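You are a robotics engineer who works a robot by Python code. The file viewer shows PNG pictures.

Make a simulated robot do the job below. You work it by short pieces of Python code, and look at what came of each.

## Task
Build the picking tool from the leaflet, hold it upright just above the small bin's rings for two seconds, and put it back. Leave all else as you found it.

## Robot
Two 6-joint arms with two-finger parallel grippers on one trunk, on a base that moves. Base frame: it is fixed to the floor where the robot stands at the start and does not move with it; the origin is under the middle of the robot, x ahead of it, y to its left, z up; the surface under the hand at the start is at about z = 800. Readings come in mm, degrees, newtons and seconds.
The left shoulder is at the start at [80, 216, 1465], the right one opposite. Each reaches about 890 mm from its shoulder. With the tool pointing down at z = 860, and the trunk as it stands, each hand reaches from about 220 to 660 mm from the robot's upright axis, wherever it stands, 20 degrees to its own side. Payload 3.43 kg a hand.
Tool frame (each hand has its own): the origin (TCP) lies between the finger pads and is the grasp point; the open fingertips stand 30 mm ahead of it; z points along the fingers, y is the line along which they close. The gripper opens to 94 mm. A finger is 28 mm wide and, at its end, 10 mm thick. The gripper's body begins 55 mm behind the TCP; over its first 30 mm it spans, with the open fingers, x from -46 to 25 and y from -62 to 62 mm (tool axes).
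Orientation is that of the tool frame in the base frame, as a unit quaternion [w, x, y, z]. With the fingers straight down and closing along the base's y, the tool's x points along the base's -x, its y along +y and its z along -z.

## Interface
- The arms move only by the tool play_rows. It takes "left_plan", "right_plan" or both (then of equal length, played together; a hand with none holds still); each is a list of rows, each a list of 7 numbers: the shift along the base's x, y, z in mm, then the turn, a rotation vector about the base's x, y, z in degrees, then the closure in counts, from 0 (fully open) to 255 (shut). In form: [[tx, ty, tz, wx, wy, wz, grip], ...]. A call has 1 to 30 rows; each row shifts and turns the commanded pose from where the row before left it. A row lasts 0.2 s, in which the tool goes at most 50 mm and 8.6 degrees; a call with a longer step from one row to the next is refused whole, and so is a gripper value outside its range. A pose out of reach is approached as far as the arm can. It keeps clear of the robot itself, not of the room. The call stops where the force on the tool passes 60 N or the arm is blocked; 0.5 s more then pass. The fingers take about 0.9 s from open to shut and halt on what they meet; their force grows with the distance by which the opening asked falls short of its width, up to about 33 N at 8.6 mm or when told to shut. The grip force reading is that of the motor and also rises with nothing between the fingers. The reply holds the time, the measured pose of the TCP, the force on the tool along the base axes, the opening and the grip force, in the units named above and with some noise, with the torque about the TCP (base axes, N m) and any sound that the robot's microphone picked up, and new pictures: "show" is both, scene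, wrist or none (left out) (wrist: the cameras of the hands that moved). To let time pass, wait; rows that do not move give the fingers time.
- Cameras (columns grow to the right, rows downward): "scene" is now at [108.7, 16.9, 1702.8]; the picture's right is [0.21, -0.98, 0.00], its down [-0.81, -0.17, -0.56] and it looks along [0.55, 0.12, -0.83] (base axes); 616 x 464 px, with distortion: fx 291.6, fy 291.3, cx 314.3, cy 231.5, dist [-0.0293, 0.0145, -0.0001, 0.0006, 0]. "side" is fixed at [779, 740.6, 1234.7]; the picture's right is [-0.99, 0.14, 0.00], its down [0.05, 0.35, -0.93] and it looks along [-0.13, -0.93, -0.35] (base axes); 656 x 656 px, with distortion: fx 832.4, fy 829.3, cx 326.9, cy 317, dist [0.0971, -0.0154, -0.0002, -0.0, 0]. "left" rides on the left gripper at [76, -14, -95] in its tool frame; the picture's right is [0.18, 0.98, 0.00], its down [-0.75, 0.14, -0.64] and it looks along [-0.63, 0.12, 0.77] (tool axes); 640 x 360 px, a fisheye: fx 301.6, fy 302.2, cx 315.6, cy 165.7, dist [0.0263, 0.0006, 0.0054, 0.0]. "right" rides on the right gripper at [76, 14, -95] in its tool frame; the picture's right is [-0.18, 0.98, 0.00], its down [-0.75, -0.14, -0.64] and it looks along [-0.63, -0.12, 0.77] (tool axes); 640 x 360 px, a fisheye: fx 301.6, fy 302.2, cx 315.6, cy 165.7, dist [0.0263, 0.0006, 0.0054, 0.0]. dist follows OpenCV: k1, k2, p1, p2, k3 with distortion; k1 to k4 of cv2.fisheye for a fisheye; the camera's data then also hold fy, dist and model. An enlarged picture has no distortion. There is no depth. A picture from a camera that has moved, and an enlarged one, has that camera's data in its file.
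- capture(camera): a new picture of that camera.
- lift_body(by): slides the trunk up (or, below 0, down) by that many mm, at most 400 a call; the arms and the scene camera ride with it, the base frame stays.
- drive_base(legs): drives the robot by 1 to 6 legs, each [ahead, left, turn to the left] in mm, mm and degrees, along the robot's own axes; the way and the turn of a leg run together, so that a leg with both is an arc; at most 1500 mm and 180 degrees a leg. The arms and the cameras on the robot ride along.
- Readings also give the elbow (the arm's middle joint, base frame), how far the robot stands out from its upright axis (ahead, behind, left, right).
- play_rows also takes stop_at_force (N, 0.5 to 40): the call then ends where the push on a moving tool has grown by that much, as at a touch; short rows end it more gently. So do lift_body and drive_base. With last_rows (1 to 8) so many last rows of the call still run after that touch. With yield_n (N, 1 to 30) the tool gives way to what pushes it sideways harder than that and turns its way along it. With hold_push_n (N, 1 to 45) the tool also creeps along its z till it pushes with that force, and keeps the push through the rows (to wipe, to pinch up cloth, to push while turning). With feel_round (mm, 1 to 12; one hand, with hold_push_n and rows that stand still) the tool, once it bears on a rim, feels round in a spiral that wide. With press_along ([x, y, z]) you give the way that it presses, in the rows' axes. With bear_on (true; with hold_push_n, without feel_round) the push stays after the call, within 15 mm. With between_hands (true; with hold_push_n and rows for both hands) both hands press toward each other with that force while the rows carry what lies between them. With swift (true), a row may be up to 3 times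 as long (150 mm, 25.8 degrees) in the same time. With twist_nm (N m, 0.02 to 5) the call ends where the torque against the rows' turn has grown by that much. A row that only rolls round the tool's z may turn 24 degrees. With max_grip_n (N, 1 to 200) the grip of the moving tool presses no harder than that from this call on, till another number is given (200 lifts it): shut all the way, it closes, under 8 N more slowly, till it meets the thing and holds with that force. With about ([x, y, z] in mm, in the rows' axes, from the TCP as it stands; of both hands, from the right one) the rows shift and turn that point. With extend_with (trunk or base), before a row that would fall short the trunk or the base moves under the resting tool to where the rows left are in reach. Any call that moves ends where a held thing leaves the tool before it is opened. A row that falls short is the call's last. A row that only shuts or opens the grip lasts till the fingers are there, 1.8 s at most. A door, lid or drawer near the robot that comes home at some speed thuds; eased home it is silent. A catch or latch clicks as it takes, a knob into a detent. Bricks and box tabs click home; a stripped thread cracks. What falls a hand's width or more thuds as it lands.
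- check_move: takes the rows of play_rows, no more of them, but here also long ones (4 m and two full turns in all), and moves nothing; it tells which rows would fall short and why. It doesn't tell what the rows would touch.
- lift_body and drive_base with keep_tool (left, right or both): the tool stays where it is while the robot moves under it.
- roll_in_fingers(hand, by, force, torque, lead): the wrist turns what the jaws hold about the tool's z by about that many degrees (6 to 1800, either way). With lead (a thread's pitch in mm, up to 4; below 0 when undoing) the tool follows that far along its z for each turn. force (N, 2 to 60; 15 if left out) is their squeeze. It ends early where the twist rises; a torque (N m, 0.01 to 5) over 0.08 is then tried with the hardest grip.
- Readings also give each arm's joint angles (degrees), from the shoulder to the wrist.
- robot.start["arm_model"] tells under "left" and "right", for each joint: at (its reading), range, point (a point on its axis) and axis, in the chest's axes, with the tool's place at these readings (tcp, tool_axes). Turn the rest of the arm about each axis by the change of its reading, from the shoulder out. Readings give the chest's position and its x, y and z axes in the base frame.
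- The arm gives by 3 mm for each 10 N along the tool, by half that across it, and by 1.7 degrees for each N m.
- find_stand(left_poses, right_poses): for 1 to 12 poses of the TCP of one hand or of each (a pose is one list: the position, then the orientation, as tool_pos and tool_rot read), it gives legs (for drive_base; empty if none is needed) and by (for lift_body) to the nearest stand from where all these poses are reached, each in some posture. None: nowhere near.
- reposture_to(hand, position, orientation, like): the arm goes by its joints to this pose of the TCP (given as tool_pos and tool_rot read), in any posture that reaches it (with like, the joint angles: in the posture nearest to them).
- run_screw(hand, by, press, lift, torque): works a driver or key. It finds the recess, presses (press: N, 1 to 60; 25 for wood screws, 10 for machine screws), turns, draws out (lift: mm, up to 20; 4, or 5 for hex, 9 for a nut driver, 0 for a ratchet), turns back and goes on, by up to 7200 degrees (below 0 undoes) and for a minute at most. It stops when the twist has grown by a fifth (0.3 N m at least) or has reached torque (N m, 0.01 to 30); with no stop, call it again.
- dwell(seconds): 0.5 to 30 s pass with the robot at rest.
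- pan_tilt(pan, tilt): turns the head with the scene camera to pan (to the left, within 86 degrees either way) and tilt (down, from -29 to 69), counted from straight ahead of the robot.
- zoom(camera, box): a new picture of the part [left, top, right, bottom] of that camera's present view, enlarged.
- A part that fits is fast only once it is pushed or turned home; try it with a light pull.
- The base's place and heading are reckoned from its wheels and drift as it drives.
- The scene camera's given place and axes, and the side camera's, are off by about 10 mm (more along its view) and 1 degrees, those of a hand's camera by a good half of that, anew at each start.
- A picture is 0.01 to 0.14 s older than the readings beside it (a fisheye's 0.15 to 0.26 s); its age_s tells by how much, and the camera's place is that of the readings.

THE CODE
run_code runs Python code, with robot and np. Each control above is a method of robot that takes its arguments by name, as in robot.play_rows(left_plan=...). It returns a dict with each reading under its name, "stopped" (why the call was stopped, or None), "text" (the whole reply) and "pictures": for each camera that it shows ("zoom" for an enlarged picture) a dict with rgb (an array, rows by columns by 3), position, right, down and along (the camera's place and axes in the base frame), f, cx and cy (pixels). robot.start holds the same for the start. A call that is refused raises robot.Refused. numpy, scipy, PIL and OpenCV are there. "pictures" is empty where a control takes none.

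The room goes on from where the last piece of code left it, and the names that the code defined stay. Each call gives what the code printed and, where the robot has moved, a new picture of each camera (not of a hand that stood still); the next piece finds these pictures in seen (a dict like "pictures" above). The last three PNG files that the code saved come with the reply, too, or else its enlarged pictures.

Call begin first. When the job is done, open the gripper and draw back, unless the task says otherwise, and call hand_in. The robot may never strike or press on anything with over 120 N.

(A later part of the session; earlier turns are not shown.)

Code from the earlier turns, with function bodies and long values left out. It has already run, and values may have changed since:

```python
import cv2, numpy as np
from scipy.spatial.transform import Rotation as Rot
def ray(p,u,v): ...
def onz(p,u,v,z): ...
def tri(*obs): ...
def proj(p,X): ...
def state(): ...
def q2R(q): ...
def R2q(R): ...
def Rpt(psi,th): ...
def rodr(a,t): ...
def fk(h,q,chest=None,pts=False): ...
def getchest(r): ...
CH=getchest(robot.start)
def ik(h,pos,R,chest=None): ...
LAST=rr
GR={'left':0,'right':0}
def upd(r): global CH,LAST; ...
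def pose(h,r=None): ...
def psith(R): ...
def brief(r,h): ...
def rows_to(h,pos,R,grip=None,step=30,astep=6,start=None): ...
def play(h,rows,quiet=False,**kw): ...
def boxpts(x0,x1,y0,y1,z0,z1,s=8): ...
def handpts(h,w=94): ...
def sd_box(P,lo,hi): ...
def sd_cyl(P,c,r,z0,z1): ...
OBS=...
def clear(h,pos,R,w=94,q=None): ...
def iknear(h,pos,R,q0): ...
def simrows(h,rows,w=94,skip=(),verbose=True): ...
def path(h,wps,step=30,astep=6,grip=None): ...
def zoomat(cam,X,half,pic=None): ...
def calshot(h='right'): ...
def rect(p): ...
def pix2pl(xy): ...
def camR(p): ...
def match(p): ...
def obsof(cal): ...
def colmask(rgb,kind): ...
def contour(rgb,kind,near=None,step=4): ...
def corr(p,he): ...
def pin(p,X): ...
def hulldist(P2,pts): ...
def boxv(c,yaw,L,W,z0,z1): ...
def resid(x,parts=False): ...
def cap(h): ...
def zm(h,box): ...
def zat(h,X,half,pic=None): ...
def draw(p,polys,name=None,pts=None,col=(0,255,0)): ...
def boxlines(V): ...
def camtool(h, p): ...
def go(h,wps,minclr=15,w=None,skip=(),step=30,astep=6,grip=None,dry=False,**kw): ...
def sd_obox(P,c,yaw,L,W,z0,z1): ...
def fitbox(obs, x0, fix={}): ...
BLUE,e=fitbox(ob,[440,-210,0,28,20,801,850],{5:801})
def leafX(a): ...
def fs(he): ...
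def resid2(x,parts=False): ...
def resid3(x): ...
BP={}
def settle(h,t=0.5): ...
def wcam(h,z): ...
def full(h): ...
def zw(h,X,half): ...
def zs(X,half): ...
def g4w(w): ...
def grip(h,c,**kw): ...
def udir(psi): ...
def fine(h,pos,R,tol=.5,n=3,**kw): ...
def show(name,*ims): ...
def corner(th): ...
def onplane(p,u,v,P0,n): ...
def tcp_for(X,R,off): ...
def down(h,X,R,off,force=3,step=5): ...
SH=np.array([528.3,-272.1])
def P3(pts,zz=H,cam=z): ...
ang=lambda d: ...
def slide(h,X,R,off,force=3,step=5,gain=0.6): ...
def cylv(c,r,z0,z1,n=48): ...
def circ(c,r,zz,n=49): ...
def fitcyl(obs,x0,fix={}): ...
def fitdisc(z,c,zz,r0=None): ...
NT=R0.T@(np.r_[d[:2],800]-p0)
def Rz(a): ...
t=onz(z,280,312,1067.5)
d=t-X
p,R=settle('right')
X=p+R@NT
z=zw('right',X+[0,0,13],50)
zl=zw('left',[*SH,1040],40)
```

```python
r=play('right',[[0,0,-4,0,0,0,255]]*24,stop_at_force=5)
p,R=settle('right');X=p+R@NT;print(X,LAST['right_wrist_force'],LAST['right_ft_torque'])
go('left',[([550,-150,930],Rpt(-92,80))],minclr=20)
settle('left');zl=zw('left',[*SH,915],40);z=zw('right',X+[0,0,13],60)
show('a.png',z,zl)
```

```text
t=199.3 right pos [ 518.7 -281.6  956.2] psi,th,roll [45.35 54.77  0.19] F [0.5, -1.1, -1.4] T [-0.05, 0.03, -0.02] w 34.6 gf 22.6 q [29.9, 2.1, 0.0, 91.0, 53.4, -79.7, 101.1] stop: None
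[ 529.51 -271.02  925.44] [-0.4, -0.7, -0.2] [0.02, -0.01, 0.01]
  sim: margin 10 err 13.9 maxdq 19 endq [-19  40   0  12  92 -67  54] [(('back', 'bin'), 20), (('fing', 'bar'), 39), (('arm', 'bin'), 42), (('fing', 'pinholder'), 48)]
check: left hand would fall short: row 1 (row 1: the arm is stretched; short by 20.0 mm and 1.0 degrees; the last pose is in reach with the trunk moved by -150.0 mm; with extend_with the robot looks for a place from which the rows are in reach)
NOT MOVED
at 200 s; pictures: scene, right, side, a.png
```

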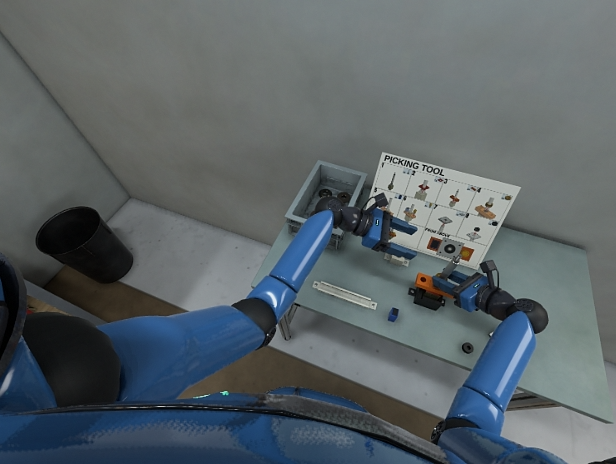

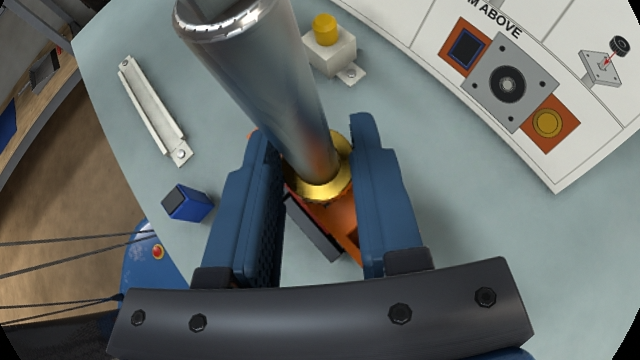

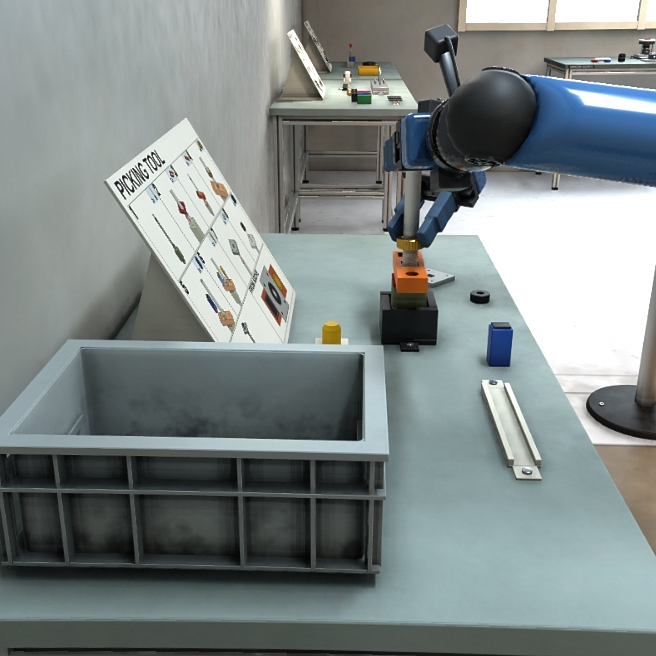

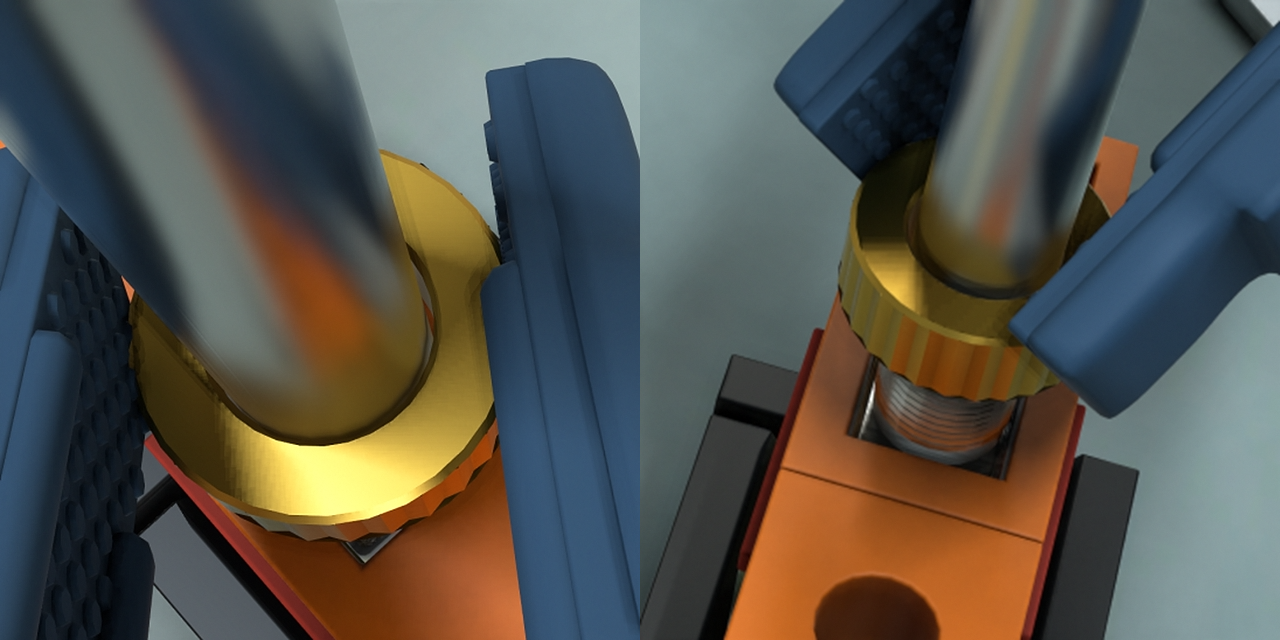

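```python
def spin(h,ang,off,dz=0,n=None,dxy=(0,0),**kw):
    p,R=pose(h);n=n or int(np.ceil(abs(ang)/5))
    return play(h,[[dxy[0]/n,dxy[1]/n,dz/n,0,0,ang/n,GR[h]]]*n,about=[float(a) for a in R@off],**kw)
p,R=pose('right')
print(simrows('right',path('right',[(tcp_for([*SH,zz],Rz(a)@R,NT),Rz(a)@R) for a,zz in[(25,925),(48,925),(48,901),(25,901),(0,901),(-35,901)]]),w=50,skip=(('fing','shaft'),('fing','bar'),('fing','stand'))))
print(robot.check_move(right_plan=path('right',[(tcp_for([*SH,zz],Rz(a)@R,NT),Rz(a)@R) for a,zz in[(25,925),(48,925),(48,901),(25,901),(0,901),(-35,901)]],4000,170))['text'])
r=spin('right',47,NT,stop_at_force=10)
p,R=settle('right');X=p+R@NT;print(X,LAST['right_wrist_force'],LAST['right_ft_torque'])
r=play('right',[[0,0,-1,0,0,0,255]]*26,stop_at_force=4)
p,R=settle('right');X=p+R@NT;print(X,LAST['right_wrist_force'],LAST['right_ft_torque'])
settle('left');show('a.png',zw('left',[*SH,915],40),zs([*SH,912],28))
```

```text
sim: margin 6 err 0.0 maxdq 10 endq [ 18 -11   0 100  35 -43 136] [(('cam', 'shaft'), 21), (('body', 'shaft'), 34), (('body', 'bar'), 37), (('back', 'shaft'), 50)]
(np.float64(5.810551121106855), np.float64(2.902680280390937e-09), 20.74593504106532)
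every row is in reach
t=202.9 right pos [ 528.3 -285.2  954.1] psi,th,roll [92.1  54.9   0.36] F [0.4, -1.2, -0.8] T [-0.01, 0.04, 0.01] w 34.6 gf 22.5 q [27.6, 28.0, 0.0, 54.4, 48.8, -108.7, 65.2] stop: None
[ 528.72 -270.1   924.04] [0.6, -0.9, -1.0] [-0.04, 0.03, 0.04]
t=208.3 right pos [ 528.9 -287.   936.5] psi,th,roll [91.95 54.94  0.47] F [-0.7, -0.3, 2.0] T [0.0, 0.06, -0.01] w 34.6 gf 23.4 q [27.8, 29.3, 0.0, 48.7, 47.8, -105.9, 61.7] stop: stopped in row 22 (right hand): the force on the tool changed by as much as was asked; the commanded pose now lies on the row's line, as far along as the tool got
   > stopped in row 22 (right hand): the force on the tool changed by as much as was asked; the commanded pose now lies on the row's line, as far along as the tool got
[ 528.66 -271.87  905.88] [-0.3, -1.2, 2.2] [-0.03, 0.06, -0.01]
at 209 s; pictures: scene, right, side, a.png
```

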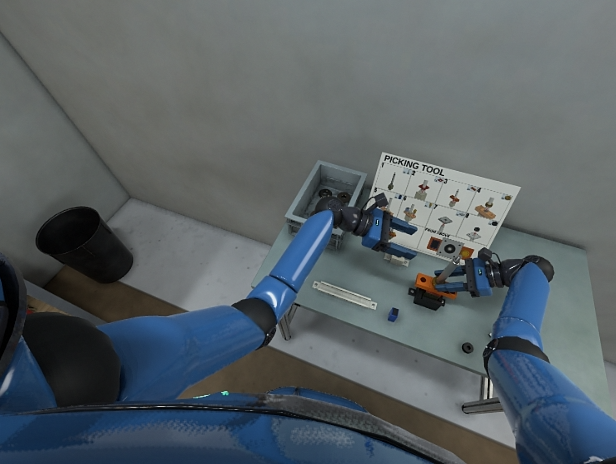

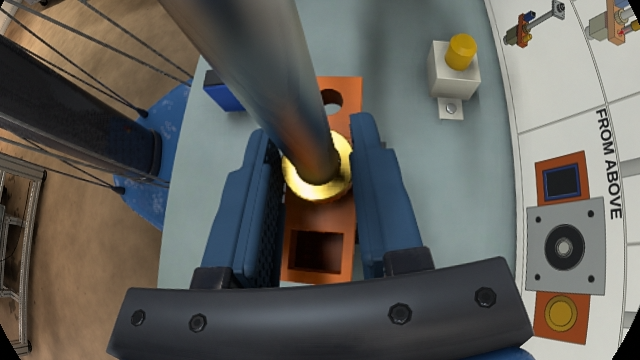

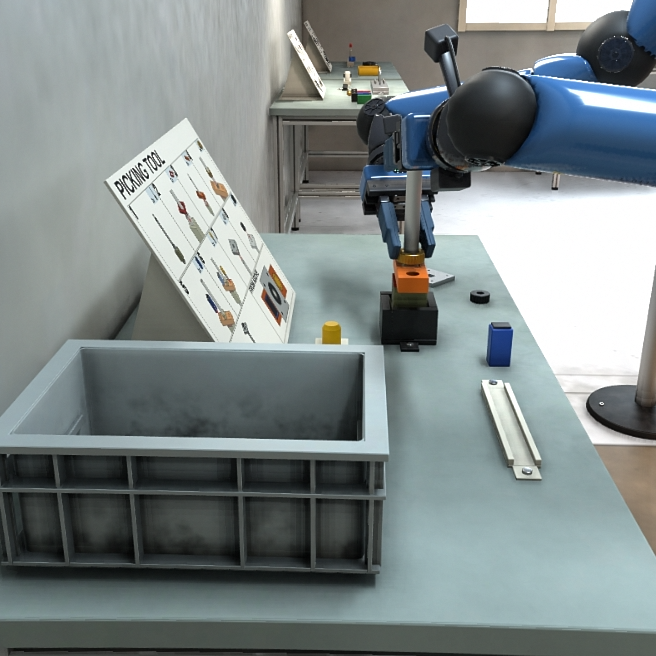

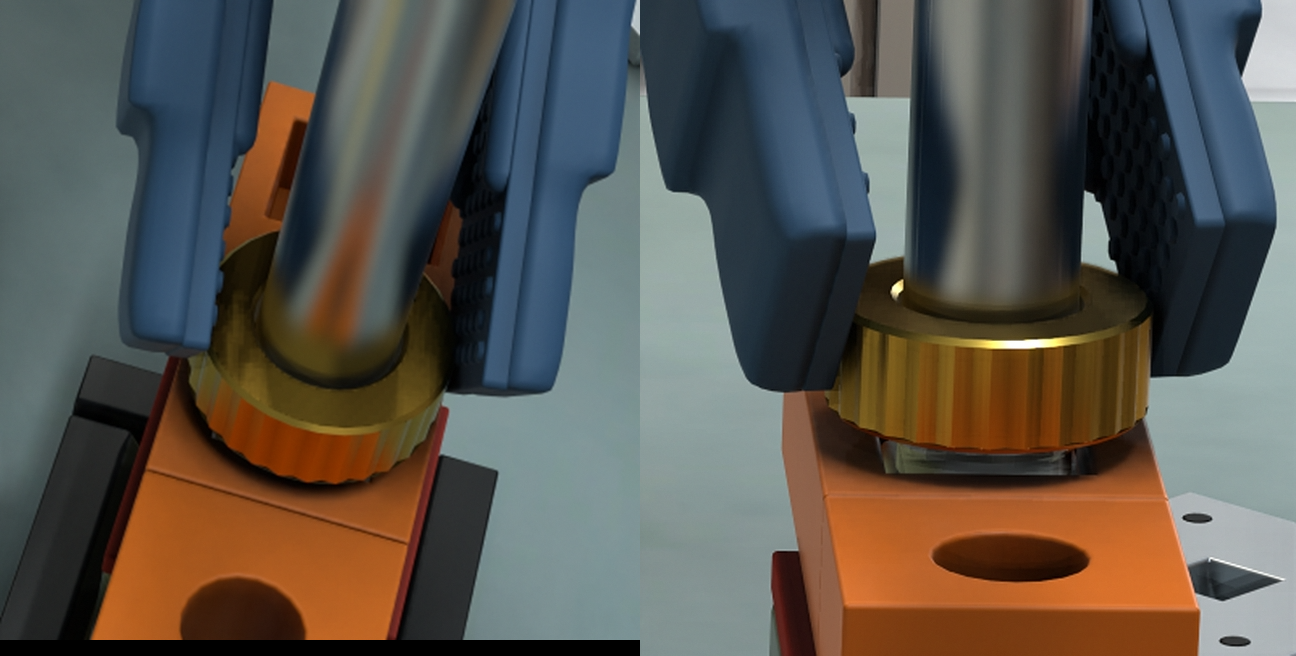

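```python
zs0=zs([*SH,912],28)
r=play('right',[[0,0,-0.6,0,0,0,255]])
r=spin('right',-80,NT,dz=-0.4,twist_nm=0.35)
p,R=settle('right');X=p+R@NT;print(X,LAST['right_wrist_force'],LAST['right_ft_torque'])
show('a.png',zs0,zs([*SH,912],28))
```

```text
t=209.6 right pos [ 528.9 -287.   936.4] psi,th,roll [91.95 54.94  0.47] F [0.0, -0.2, 1.6] T [-0.03, 0.01, -0.01] w 34.6 gf 22.9 q [27.7, 29.3, 0.0, 48.7, 47.8, -105.9, 61.7] stop: None
t=213.2 right pos [ 513.2 -273.8  935.9] psi,th,roll [12.47 55.32  0.7 ] F [1.2, -1.8, 2.0] T [0.01, 0.01, 0.01] w 34.6 gf 22.7 q [19.1, -11.2, 0.0, 100.9, 36.8, -44.9, 132.4] stop: None
[ 528.81 -271.2   905.39] [1.2, -1.2, 2.2] [-0.08, -0.16, 0.03]
at 214 s; pictures: scene, right, side, a.png
```

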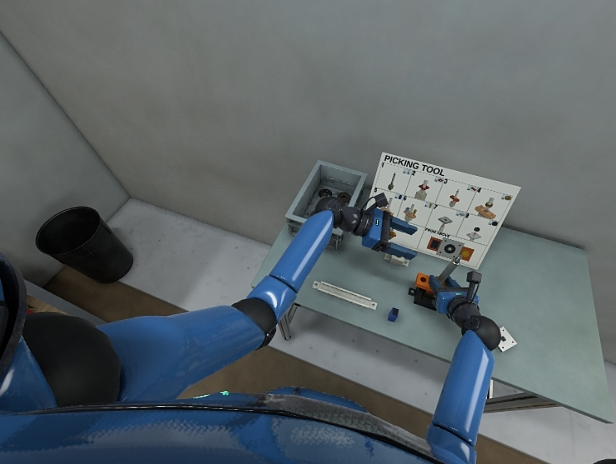

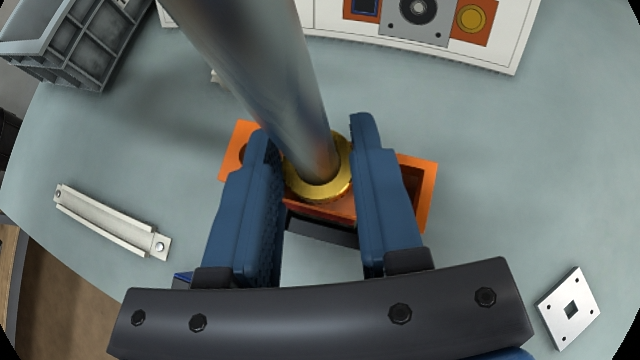

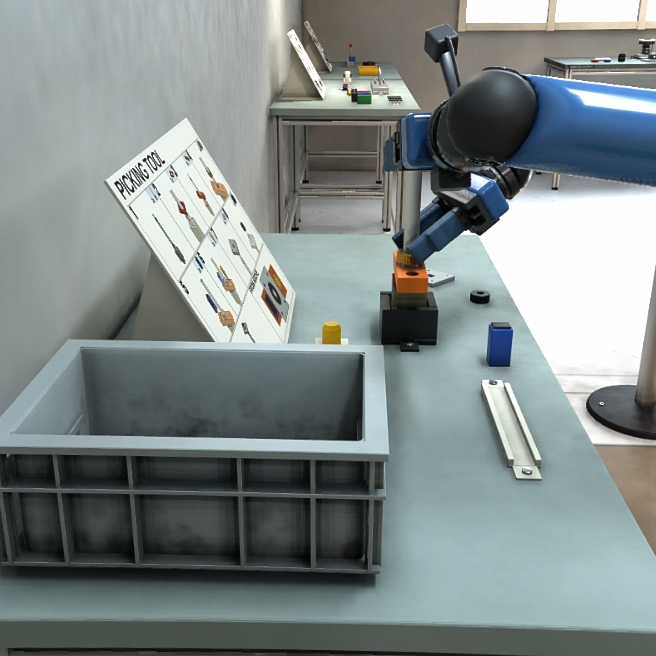

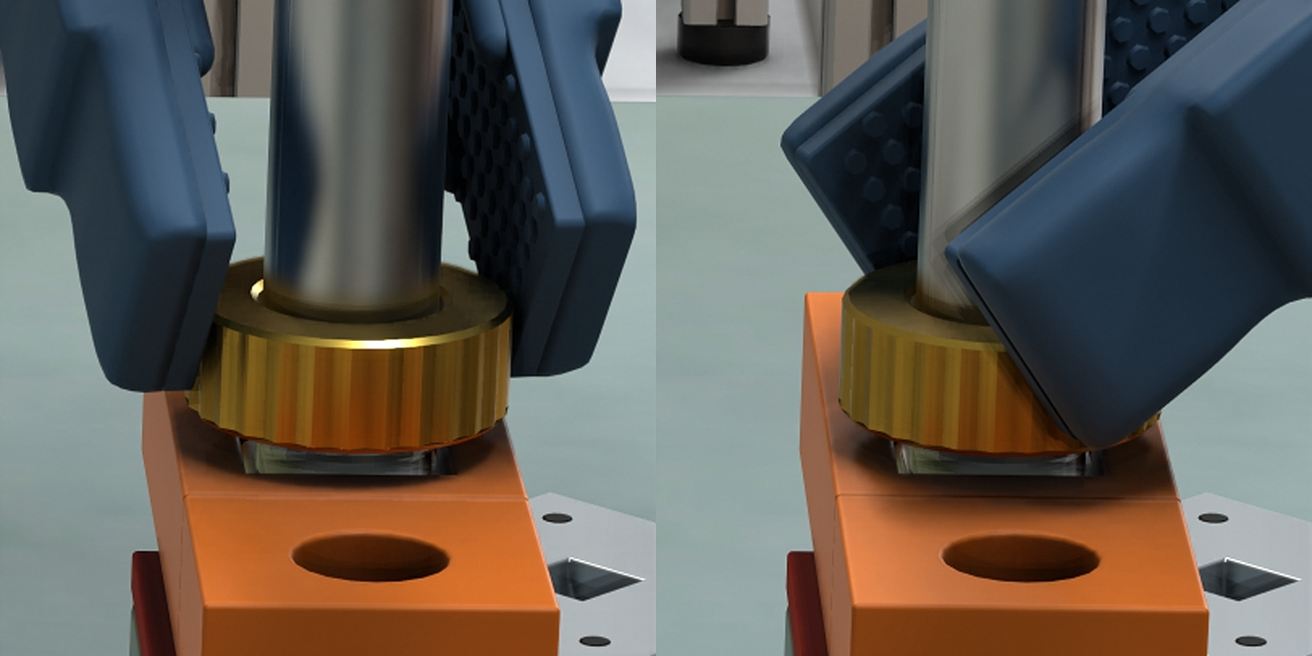

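```python
def nutrow(z):
    im=z['rgb'].astype(float)[:,285:345].mean(1);s=im[:,0]-im[:,2]
    return im,s
NC0=np.array([528.7,-271.5])
HIST=[zs0['rgb'],zs([*SH,912],28)['rgb']]
def stroke(nutz,ang=80,tw=0.35,press=0.7,lead=0.35,gf=25):
    h='right'
    r=play(h,[[0,0,0,0,0,0,g4w(45)]],quiet=True)
    p,R=settle(h);X=p+R@NT;psi=psith(R)[0]
    d=(np.r_[NC0,nutz]-X)*[.4,.4,.6]
    tilt=np.degrees(Rot.from_matrix(Rpt(psi,55)@R.T).as_rotvec())*.6
    a=(12+ang)-psi;n=int(np.ceil(abs(a)/6))
    r=play(h,[[*map(float,d/n),float(tilt[0]/n),float(tilt[1]/n),a/n,GR[h]]]*n,about=[float(v) for v in R@NT],quiet=True)
    if r['stopped']: return r
    r=play(h,[[0,0,0,0,0,0,255]],max_grip_n=gf,quiet=True)
    p,R=pose(h);print(' gripped',p+R@NT,'w',r['right_grip_width'],'F',r['right_wrist_force'])
    n=int(np.ceil(ang/5))
    r=play(h,[[0,0,-press,0,0,0,255]]+[[0,0,-lead/n,0,0,-ang/n,255]]*n,about=[float(v) for v in R@NT],twist_nm=tw,quiet=True)
    p,R=settle(h);X=p+R@NT;F=np.array(LAST['right_wrist_force']);T=np.array(LAST['right_ft_torque'])-np.cross(R@NT/1000,F)
    print(' end',X,psith(R),'F',F,'Tnut',T)
    HIST.append(zs([*SH,912],28)['rgb'])
    return r
nz=905.5
for i in range(3):
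    r=stroke(nz);nz-=.33
    if r['stopped']: break
show('a.png',*[h[280:560,180:380] for h in HIST])
```

```text
gripped [ 527.19 -270.49  906.1 ] w 35.0 F [0.2, -0.2, 2.1]
 end [ 528.5  -271.05  907.14] [11.62 55.19  0.38] F [ 0.5 -1.6  3.3] Tnut [ 0.06 -0.01  0.05]
 gripped [ 529.3  -271.9   905.05] w 35.1 F [0.0, 0.4, -0.5]
 end [ 529.03 -272.45  903.84] [12.37 55.17 -0.16] F [-1.2  0.4 -0.2] Tnut [-0.01 -0.04  0.03]
 gripped [ 528.59 -272.19  904.35] w 34.3 F [0.3, 0.3, 2.7]
 end [ 528.79 -271.06  905.04] [11.7  55.07 -0.17] F [ 0.2 -0.1  0.2] Tnut [ 0.04 -0.12  0.02]
at 244 s; pictures: scene, side, a.png
```

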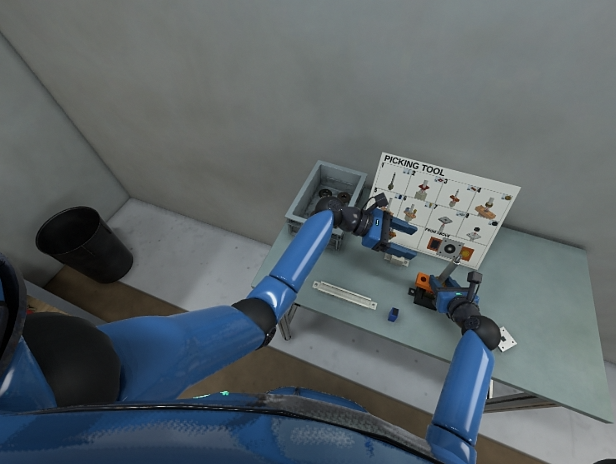

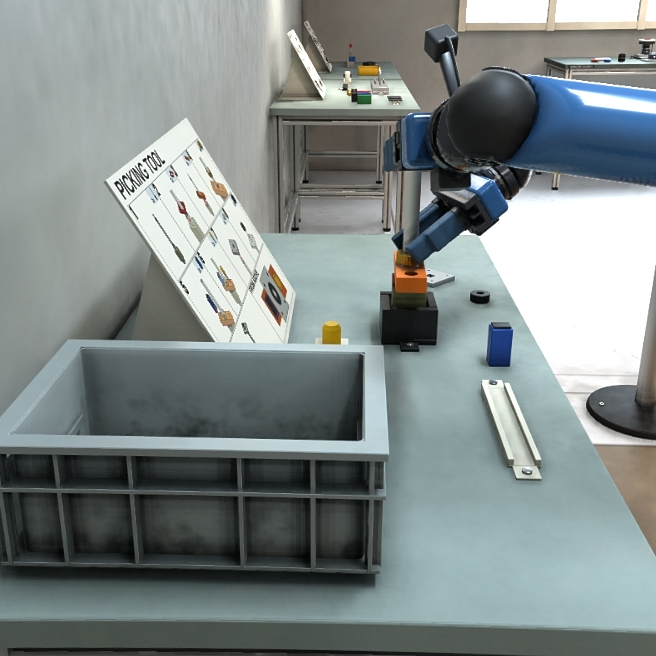

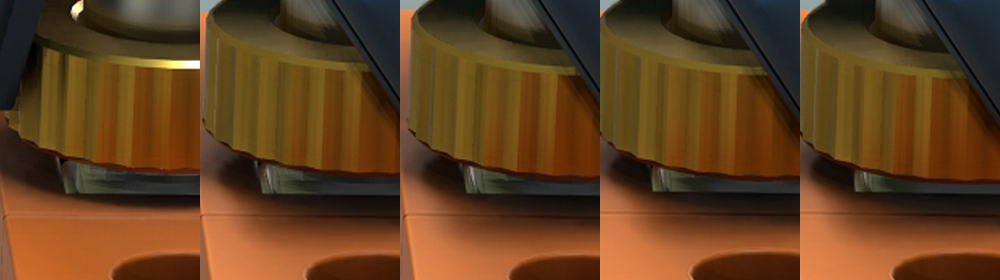

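```python
for i in range(9):
    r=stroke(max(nz+.5,902.3),press=0.4);nz-=.33
    if r['stopped']: break
print(nz)
show('a.png',*[h[280:560,180:380] for h in HIST[-9:]])
```

```text
gripped [ 529.34 -271.95  903.77] w 35.2 F [2.1, 1.0, 2.7]
 end [ 527.46 -272.28  903.94] [12.58 54.78 -0.25] F [-0.5  3.7  0.8] Tnut [-0.03  0.02  0.03]
 gripped [ 527.44 -270.74  904.13] w 34.9 F [2.2, 0.5, 1.9]
 end [ 529.11 -271.06  903.35] [12.02 54.88  0.1 ] F [1.7 0.3 0. ] Tnut [-0.01  0.1   0.01]
 gripped [ 528.29 -271.49  903.36] w 34.5 F [0.5, -0.2, -0.2]
 end [ 528.69 -272.49  903.26] [12.36 54.96 -0.08] F [-1.8  0.1  1.3] Tnut [ 0.03 -0.09 -0.02]
 gripped [ 527.69 -271.28  905.25] w 34.9 F [1.7, 0.8, 0.7]
 end [ 528.75 -272.25  904.55] [12.43 54.99  0.16] F [-0.4 -0.2  1.2] Tnut [-0.02 -0.    0.03]
 gripped [ 528.69 -271.09  902.96] w 34.9 F [-0.4, 0.1, 1.7]
 end [ 529.25 -272.09  903.27] [11.91 54.83  0.07] F [0.1 1.  0.1] Tnut [-0.02 -0.01  0.01]
 gripped [ 529.48 -271.91  903.24] w 34.4 F [0.3, 0.1, -0.1]
 end [ 529.28 -271.56  902.46] [12.14 55.25  0.05] F [-0.1  2.6  0.6] Tnut [ 0.02 -0.    0.02]
 gripped [ 528.44 -269.96  904.07] w 35.0 F [2.0, -0.2, 0.9]
 end [ 528.8  -271.58  903.83] [12.45 55.   -0.04] F [0.9 0.5 0.3] Tnut [-0.01 -0.02  0.02]
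 gripped [ 529.79 -271.29  903.5 ] w 34.9 F [0.5, 0.9, 0.8]
 end [ 529.47 -270.74  902.49] [12.37 55.28  0.39] F [ 0.5 -2.7  2.8] Tnut [0.1  0.04 0.02]
 gripped [ 529.39 -270.12  901.59] w 34.6 F [0.0, 0.7, 1.7]
 end [ 528.93 -271.3   901.39] [12.25 55.41  0.19] F [2.2 0.2 0.6] Tnut [0.   0.05 0.04]
901.5399999999995
at 335 s; pictures: scene, side, a.png
```

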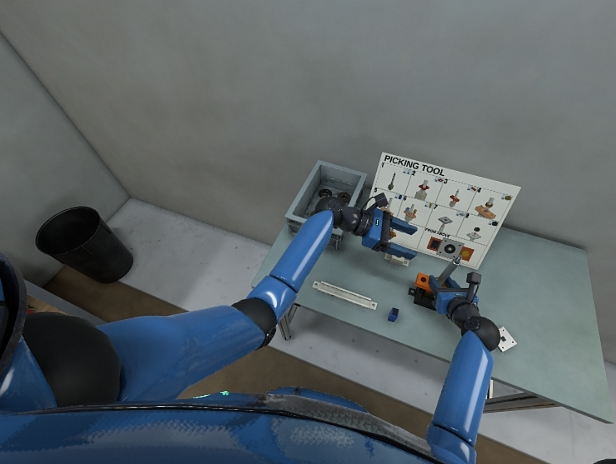

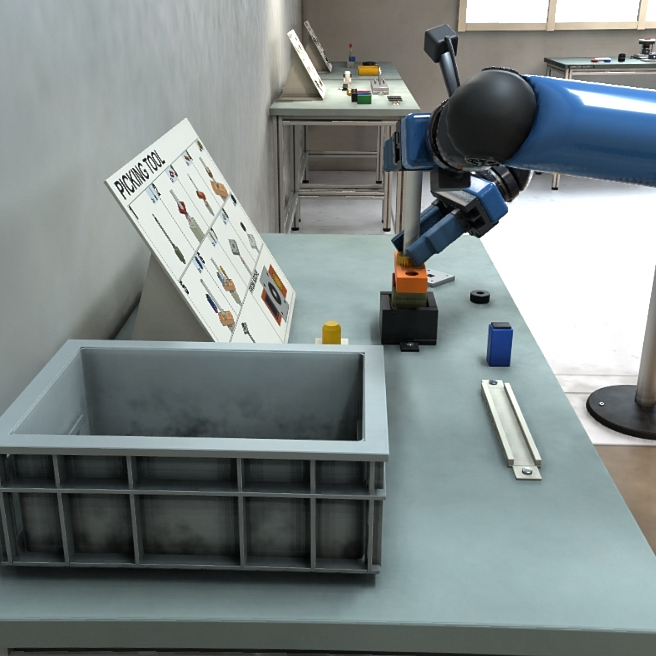

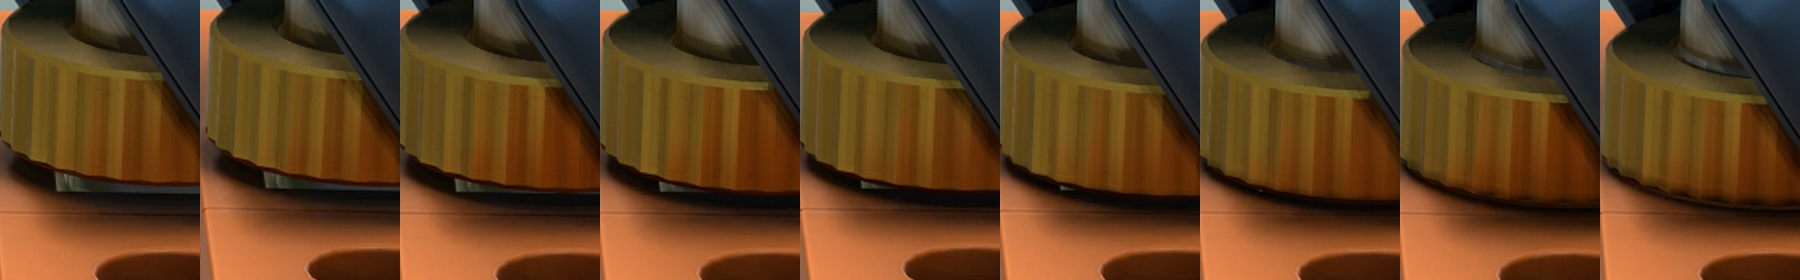

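```python
for i in range(5):
    r=stroke(902.6,press=0.1,lead=0.25,tw=0.3)
    if r['stopped']: break
show('a.png',*[h[230:560,150:560] for h in HIST[-3:]])
```

```text
gripped [ 528.94 -272.16  901.67] w 35.1 F [2.5, -0.1, 0.9]
 end [ 529.22 -271.8   902.31] [12.15 55.21 -0.09] F [-1.9  1.8 -0.7] Tnut [-0.17 -0.01  0.21]
 gripped [ 528.09 -268.99  903.51] w 35.2 F [0.2, 1.0, 1.0]
t=355.2 right pos [ 521.6 -284.9  932.4] psi,th,roll [61.14 55.17  0.07] F [0.2, 0.6, 0.1] T [0.1, 0.01, 0.02] w 34.4 gf 20.3 q [31.0, 11.0, 0.0, 75.6, 55.1, -89.8, 85.9] stop: stopped in row 8 (right hand): the torque grew by the amount asked; the commanded pose is now the measured one
   > stopped in row 8 (right hand): the torque grew by the amount asked; the commanded pose is now the measured one
 end [ 528.8  -271.74  901.92] [61.29 55.16 -0.04] F [0.4 0.3 1.1] Tnut [ 0.13 -0.02 -0.03]
at 356 s; pictures: scene, right, side, a.png
```

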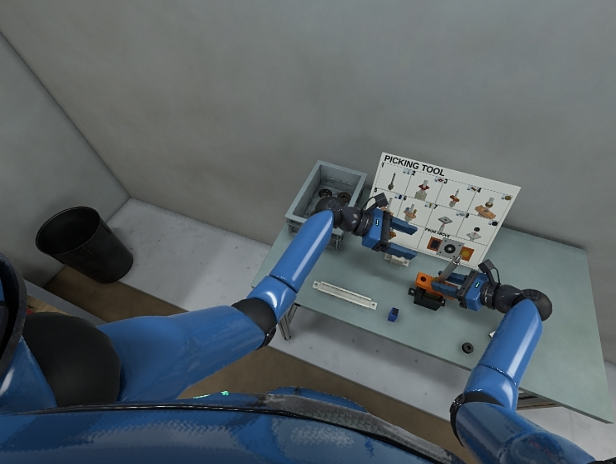

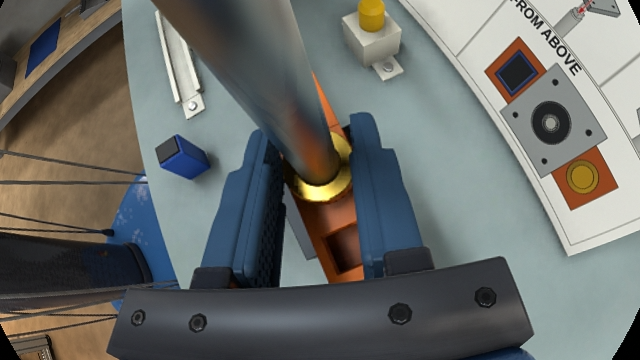

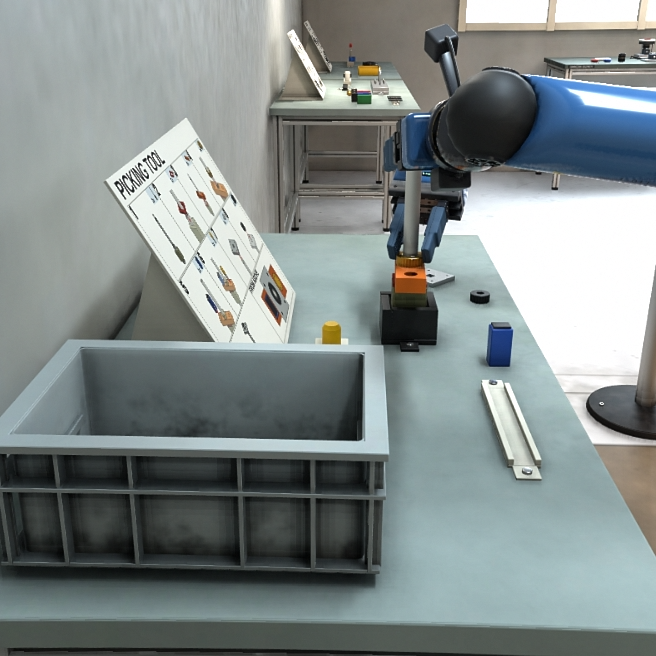

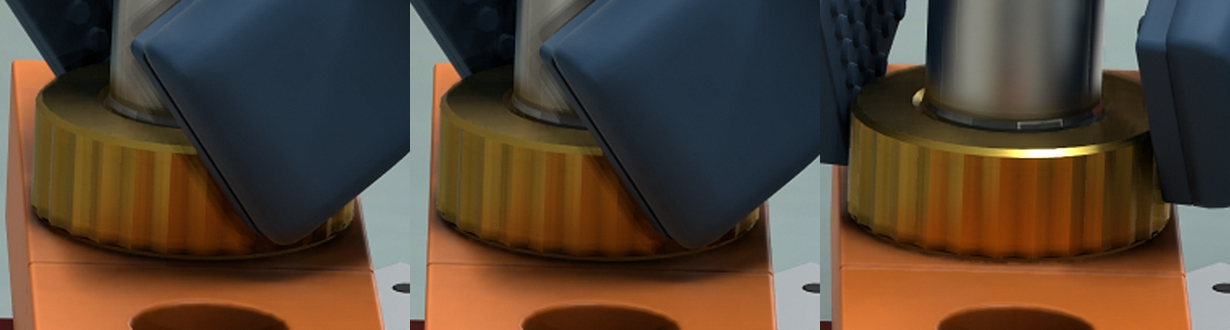

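```python
r=play('right',[[0,0,0,0,0,0,255]]*2,max_grip_n=200)
def tn(h,off):
    p,R=pose(h);F=np.array(LAST[h+'_wrist_force']);return np.array(LAST[h+'_ft_torque'])-np.cross(R@off/1000,F)
for i in range(12):
    p,R=pose('right')
    r=play('right',[[0,0,0,0,0,-1.5,255]]*2+[[0,0,0,0,0,0,255]]*3,about=[float(v) for v in R@NT],quiet=True)
    T=tn('right',NT);print(psith(pose('right')[1]),T,r['right_wrist_force'],r['right_grip_width'],[l for l in r['text'].split('\n') if 'sound' in l or 'heard' in l])
    if T[2]>0.6 or r['stopped']: break
show('a.png',zs([*SH,912],28))
```

```text
t=356.4 right pos [ 521.6 -284.6  932.5] psi,th,roll [61.22 54.92 -0.01] F [-0.4, 1.3, 0.4] T [0.18, 0.1, -0.04] w 34.3 gf 32.9 q [30.9, 11.0, 0.0, 75.7, 54.9, -89.8, 86.0] stop: None
[58.73 54.94  0.02] [-0.02  0.03  0.18] [0.1, 2.6, 1.8] 34.3 []
[55.65 54.97 -0.07] [ 0.   -0.08  0.24] [-1.0, -1.1, -3.0] 34.3 []
[52.86 54.57 -0.14] [ 0.02 -0.03  0.33] [-1.9, -0.3, -3.7] 34.3 []
[49.81 54.73 -0.05] [0.02 0.04 0.37] [1.1, -0.9, -3.0] 34.3 []
[46.85 54.76 -0.02] [ 0.04 -0.05  0.23] [0.9, -0.3, -3.5] 34.3 []
[44.09 54.52 -0.16] [0.02 0.03 0.41] [-0.3, -1.3, -4.0] 34.3 []
[40.99 54.53 -0.08] [ 0.04 -0.    0.41] [-0.8, -1.1, -3.4] 34.3 []
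[37.89 54.54 -0.17] [0.02 0.05 0.42] [-0.8, -1.2, -3.3] 34.3 []
[35.14 54.7  -0.04] [0.03 0.04 0.45] [1.2, -1.4, -3.0] 34.3 []
[31.93 55.    0.  ] [-0.03  0.08  0.46] [2.1, 0.1, -0.3] 34.3 []
[29.29 54.95 -0.06] [-0.02  0.07  0.45] [1.7, -0.7, 0.4] 34.3 []
[26.22 54.93 -0.05] [-0.02  0.01  0.5 ] [2.6, -1.0, -1.3] 34.3 []
at 370 s; pictures: scene, right, side, a.png
```

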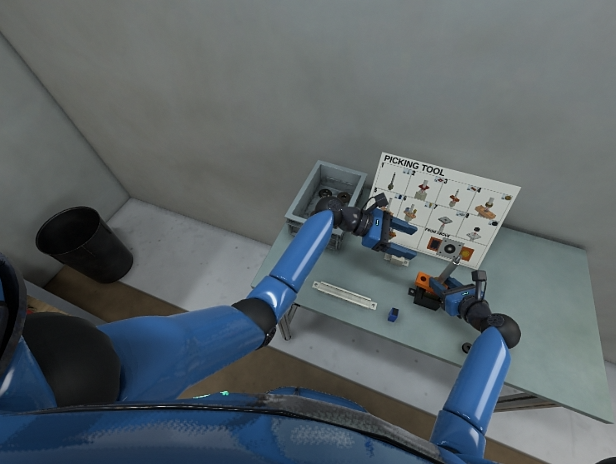

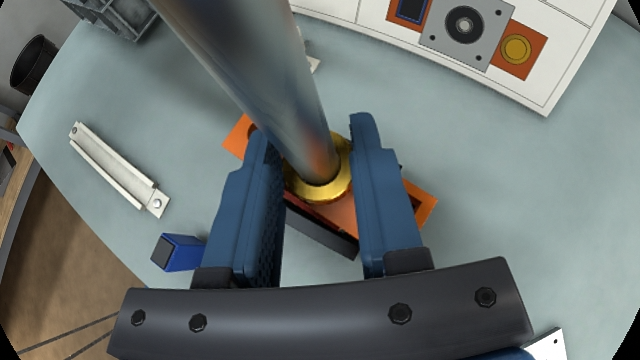

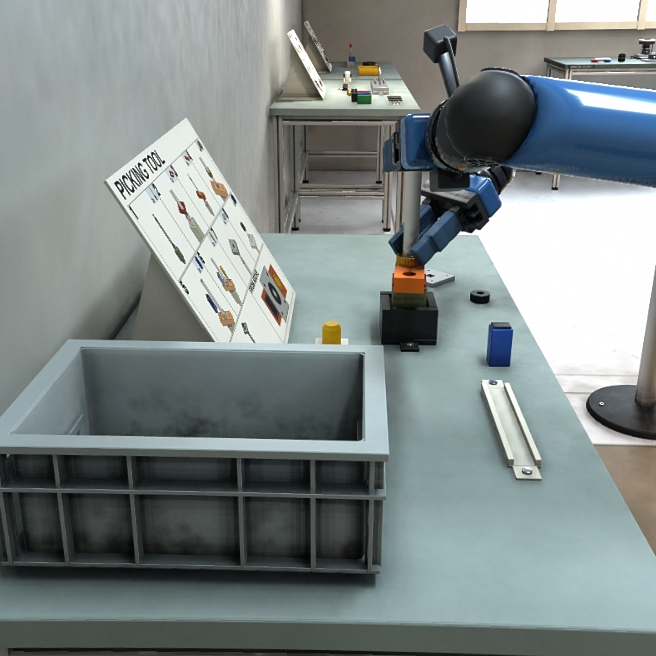

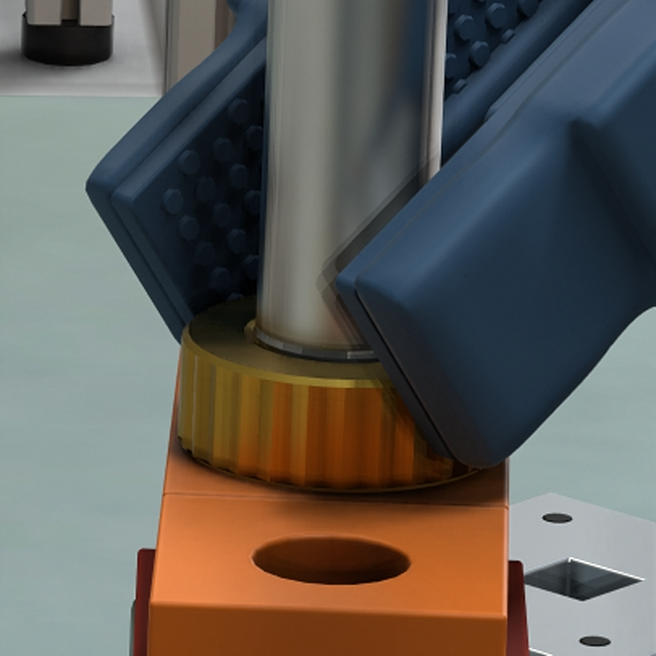

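```python
for i in range(5):
    p,R=pose('right')
    r=play('right',[[0,0,0,0,0,-1.5,255]]*2+[[0,0,0,0,0,0,255]]*3,about=[float(v) for v in R@NT],quiet=True)
    T=tn('right',NT);print(psith(pose('right')[1]),T,r['right_wrist_force'],r['right_grip_width'])
    if T[2]>0.62 or r['stopped']: break
print(r['text'])
p,R=pose('right')
r=play('right',[[0,0,0,0,0,1.0,255]],about=[float(v) for v in R@NT],quiet=True)
r=grip('right',g4w(55))
p,R=pose('right');psi=psith(R)[0]
r=play('right',rows_to('right',p-udir(psi)*45+[0,0,25],R,step=10))
settle('right');settle('left')
zr=zw('right',[*SH,900],85);zl=zw('left',[*SH,900],45)
show('a.png',zr,zl,zs([*SH,890],40))
```

```text
[23.18 54.62 -0.11] [-0.01 -0.01  0.5 ] [-1.3, -1.7, -3.3] 34.3
[20.15 54.81 -0.07] [0.03 0.01 0.55] [0.7, -1.1, -3.7] 34.4
[16.97 54.89  0.  ] [-0.04  0.05  0.45] [1.0, -1.1, -2.8] 34.5
[14.13 54.59 -0.08] [0.   0.04 0.38] [1.2, -1.4, -2.1] 34.7
[11.14 54.68 -0.05] [0.03 0.06 0.38] [1.7, -1.5, -3.2] 35.1
time_s: 375.7
left_tool_pos: [548.9, -130.6, 1068.0]
left_tool_rot: [0.414, 0.574, -0.572, 0.415]
left_wrist_force: [0.7, -0.3, -0.8]
left_mean force: [0.24, 0.02, -0.08]
left_ft_torque: [0.0, 0.01, 0.02]
left_grip_width: 65.5
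left_gripper_force: 0.0
left_joint angles: [-18.0, 22.2, 0.0, 74.4, 69.1, -75.0, 102.3]
left_elbow: [243.5, 165.7, 1133.6]
right_tool_pos: [513.6, -273.1, 932.7]
right_tool_rot: [-0.045, 0.884, 0.086, 0.457]
right_wrist_force: [1.7, -1.5, -3.2]
right_mean force: [0.6, -0.7, -3.35]
right_ft_torque: [-0.03, 0.06, 0.35]
right_grip_width: 35.1
right_gripper_force: 33.1
right_joint angles: [18.6, -11.0, 0.0, 100.6, 35.3, -44.5, 134.9]
right_elbow: [47.4, -204.8, 1091.7]
right joints allow a turn about the tool's z of: [30.0, -310.0]
trunk travel left (down, up): [-786.0, 54.0]
robot x, y, heading: [2.4, 0.9, 0.1]
stands out: [596.0, 332.0, 304.0, 365.0]
chest position: [1.5, -0.4, 1455.6]
chest axes: [[1.0, 0.0, -0.0009], [0.0, 1.0, 0.0005], [0.0009, -0.0005, 1.0]]
head pan, tilt: [12.2, 55.6]
t=377.3 right pos [ 513.8 -274.5  934.5] psi,th,roll [11.35 54.82  0.07] F [-0.4, 0.3, -0.3] T [0.01, 0.01, -0.03] w 54.8 gf 0.0 q [18.8, -11.1, 0.0, 100.8, 35.5, -44.8, 134.7] stop: None
t=379.5 right pos [ 471.7 -283.7  959.8] psi,th,roll [11.35 54.82  0.07] F [0.3, 0.2, 0.0] T [0.01, -0.01, 0.0] w 54.8 gf 0.0 q [24.3, -17.1, 0.0, 110.2, 37.9, -50.8, 131.3] stop: None
at 381 s; pictures: scene, right, side, a.png
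```

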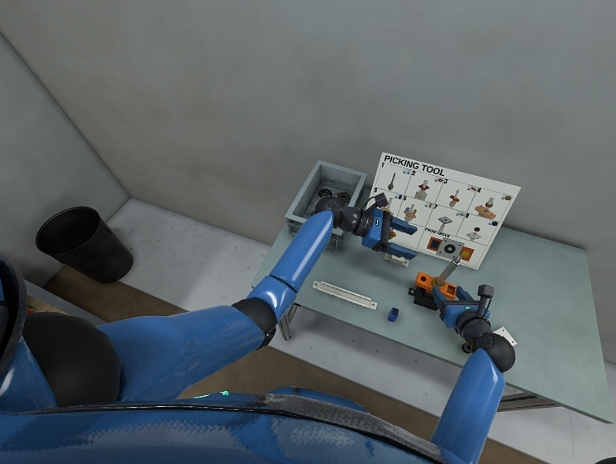

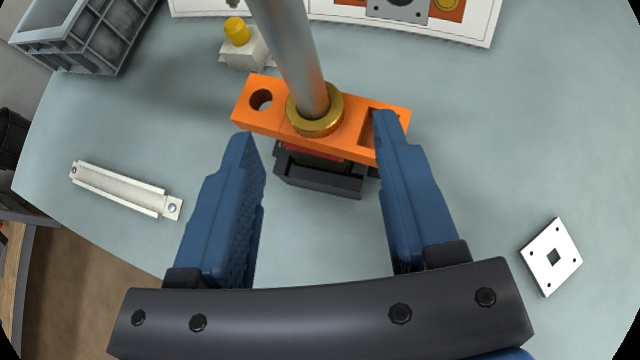

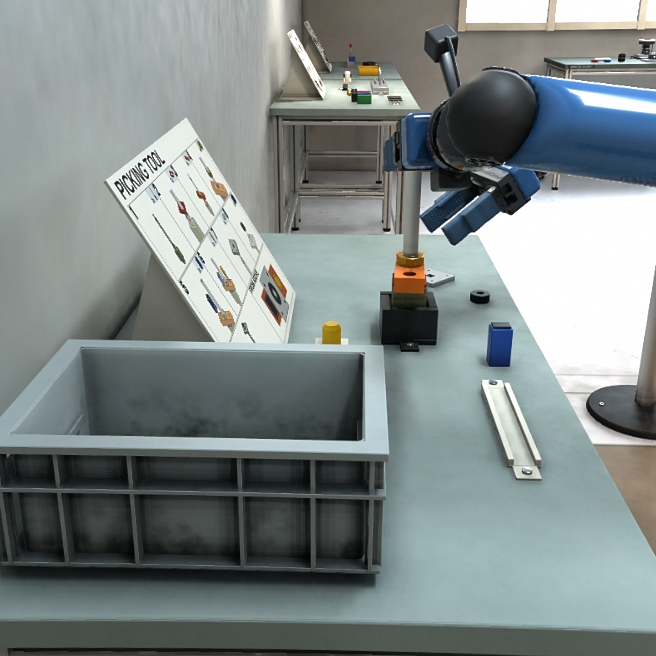

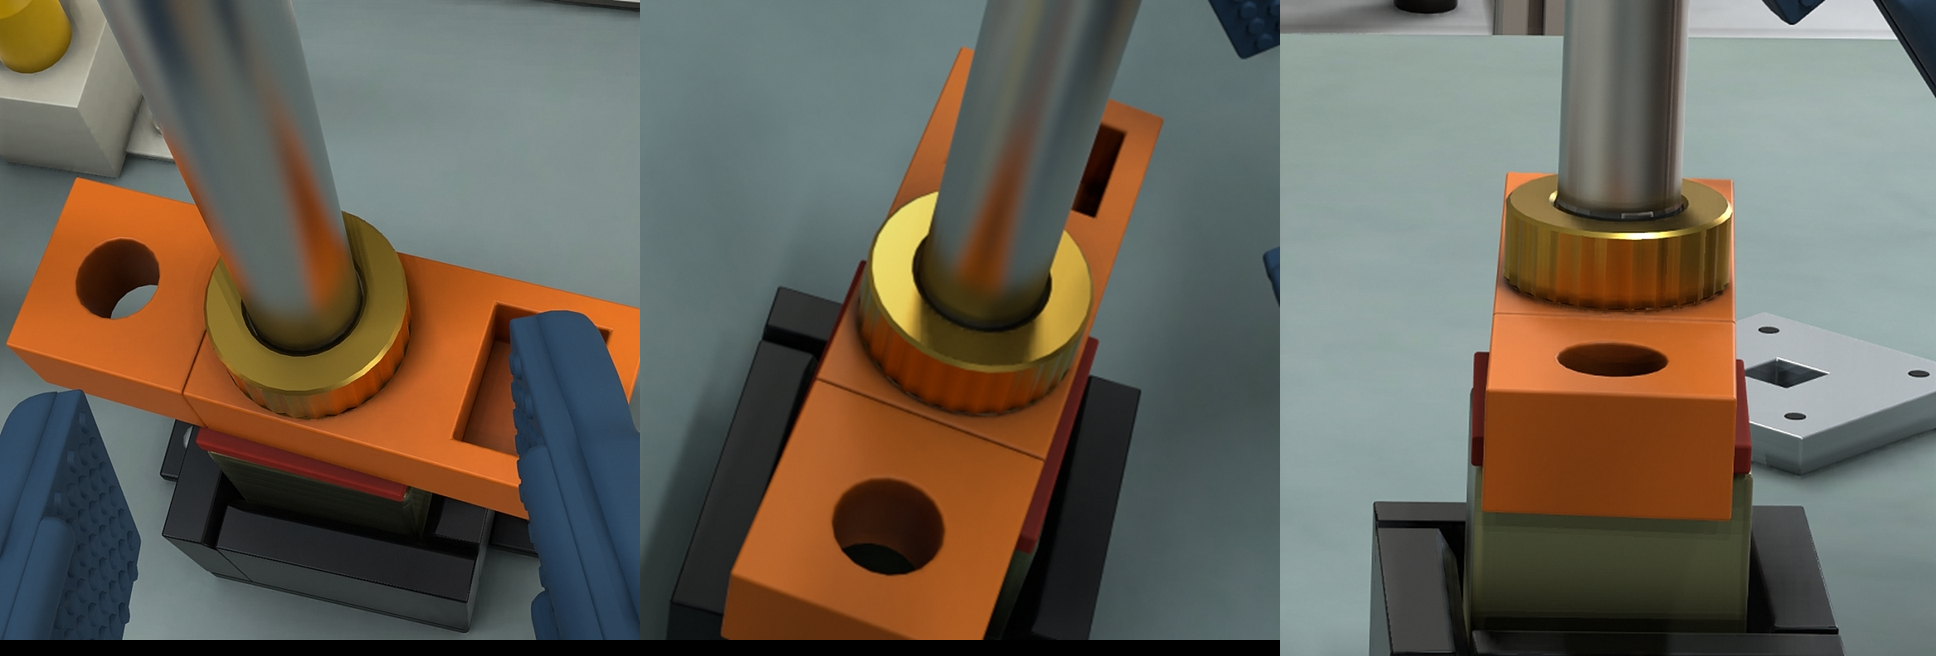

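```python
hole=tri((zr,118,279),(zl,888-640,526));print('round hole',hole)
c1=tri((zr,78,178),(zl,732-640,571));print(c1)
ZB=900.5
e=np.array([onz(zr,u,v,ZB) for u,v in[(7,344),(520,459),(78,178),(640,306),(496,303),(452,439)]])
print(ang(e[0]-e[1]),ang(e[2]-e[3]),ang(e[4]-e[5]))
BYAW=(ang(e[0]-e[1])+ang(e[2]-e[3]))/2-90
RH=onz(zr,118,279,ZB);PK=(e[4]+e[5])/2-udir(BYAW+90)*10.3;print(BYAW,RH,PK,(RH+PK)/2)
OBS['bar']=lambda P:np.minimum(sd_obox(P,SH,BYAW+90,114,38,879,901),sd_cyl(P,SH,18,900,914))
c0,C0=CH
for dz in(-60,0,50):
  ch_=(c0+[0,0,dz],C0)
  for th in(45,55,65):
    a,b=corner(th);out=[]
    for P_,psi in[(np.r_[BLUE[:2],822+b],84.2),(np.r_[BLUE[:2],900+b],84.2),(np.r_[PK[:2],940+b],78),(np.r_[PK[:2],906+b],78)]:
        s=ik('right',P_-udir(psi)*(a-4),Rpt(psi,th),ch_)
        out.append([(np.round(q).astype(int).tolist(),round(m)) for q,m in s if abs(q[4])<100])
    print(dz,th,out)
```

```text
round hole (array([ 538.4 , -231.99,  902.17]), array([0.72, 0.72]))
(array([ 560.39, -220.62,  902.14]), array([0.62, 0.62]))
78.91153670235262 76.45999179254315 -13.859273201738004
-12.314235752552122 [ 539.94 -231.58  900.5 ] [ 520.69 -310.79  900.5 ] [ 530.31 -271.19  900.5 ]
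-60 45 [[([17, 0, 0, 90, 45, -98, 83], 17)], [([17, 1, 0, 104, 47, -108, 93], 7)], [([31, 20, 0, 85, 47, -114, 88], 1)], [([31, 20, 0, 80, 45, -110, 83], 5)]]
-60 55 [[([21, 2, 0, 83, 53, -99, 77], 16)], [([21, 1, 0, 98, 56, -108, 89], 7)], [([34, 21, 0, 78, 56, -113, 85], 2)], [([34, 22, 0, 72, 54, -110, 80], 5)]]
-60 65 [[([24, 5, 0, 73, 61, -101, 71], 14)], [([24, 2, 0, 90, 65, -108, 84], 7)], [([36, 23, 0, 69, 64, -113, 81], 2)], [([36, 24, 0, 62, 61, -110, 75], 5)]]
0 45 [[([17, 3, 0, 77, 44, -90, 75], 25)], [([17, 0, 0, 93, 45, -100, 85], 15)], [([31, 20, 0, 75, 44, -107, 80], 8)], [([31, 20, 0, 68, 43, -102, 75], 13)]]
0 55 [[([21, 6, 0, 67, 52, -92, 67], 23)], [([21, 2, 0, 86, 54, -101, 80], 14)], [([34, 22, 0, 66, 53, -107, 76], 8)], [([34, 23, 0, 58, 51, -102, 70], 13)]]
0 65 [[([24, 10, 0, 54, 59, -95, 59], 20)], [([24, 4, 0, 77, 62, -103, 74], 12)], [([36, 25, 0, 55, 60, -107, 70], 8)], [([36, 29, 0, 43, 58, -103, 62], 12)]]
50 45 [[([17, 6, 0, 62, 44, -82, 67], 33)], [([17, 1, 0, 83, 44, -94, 78], 21)], [([31, 21, 0, 64, 43, -100, 73], 15)], [([31, 23, 0, 55, 42, -94, 68], 21)]]
50 55 [[([21, 11, 0, 50, 53, -85, 58], 30)], [([21, 4, 0, 75, 53, -96, 72], 19)], [([34, 25, 0, 53, 51, -100, 67], 15)], [([34, 28, 0, 40, 50, -94, 60], 21)]]
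50 65 [[([24, 22, 0, 24, 60, -85, 43], 22)], [([24, 7, 0, 64, 60, -98, 65], 17)], [([36, 31, 0, 35, 57, -100, 58], 15)], []]
at 381 s; pictures: none, as the robot has not moved
```

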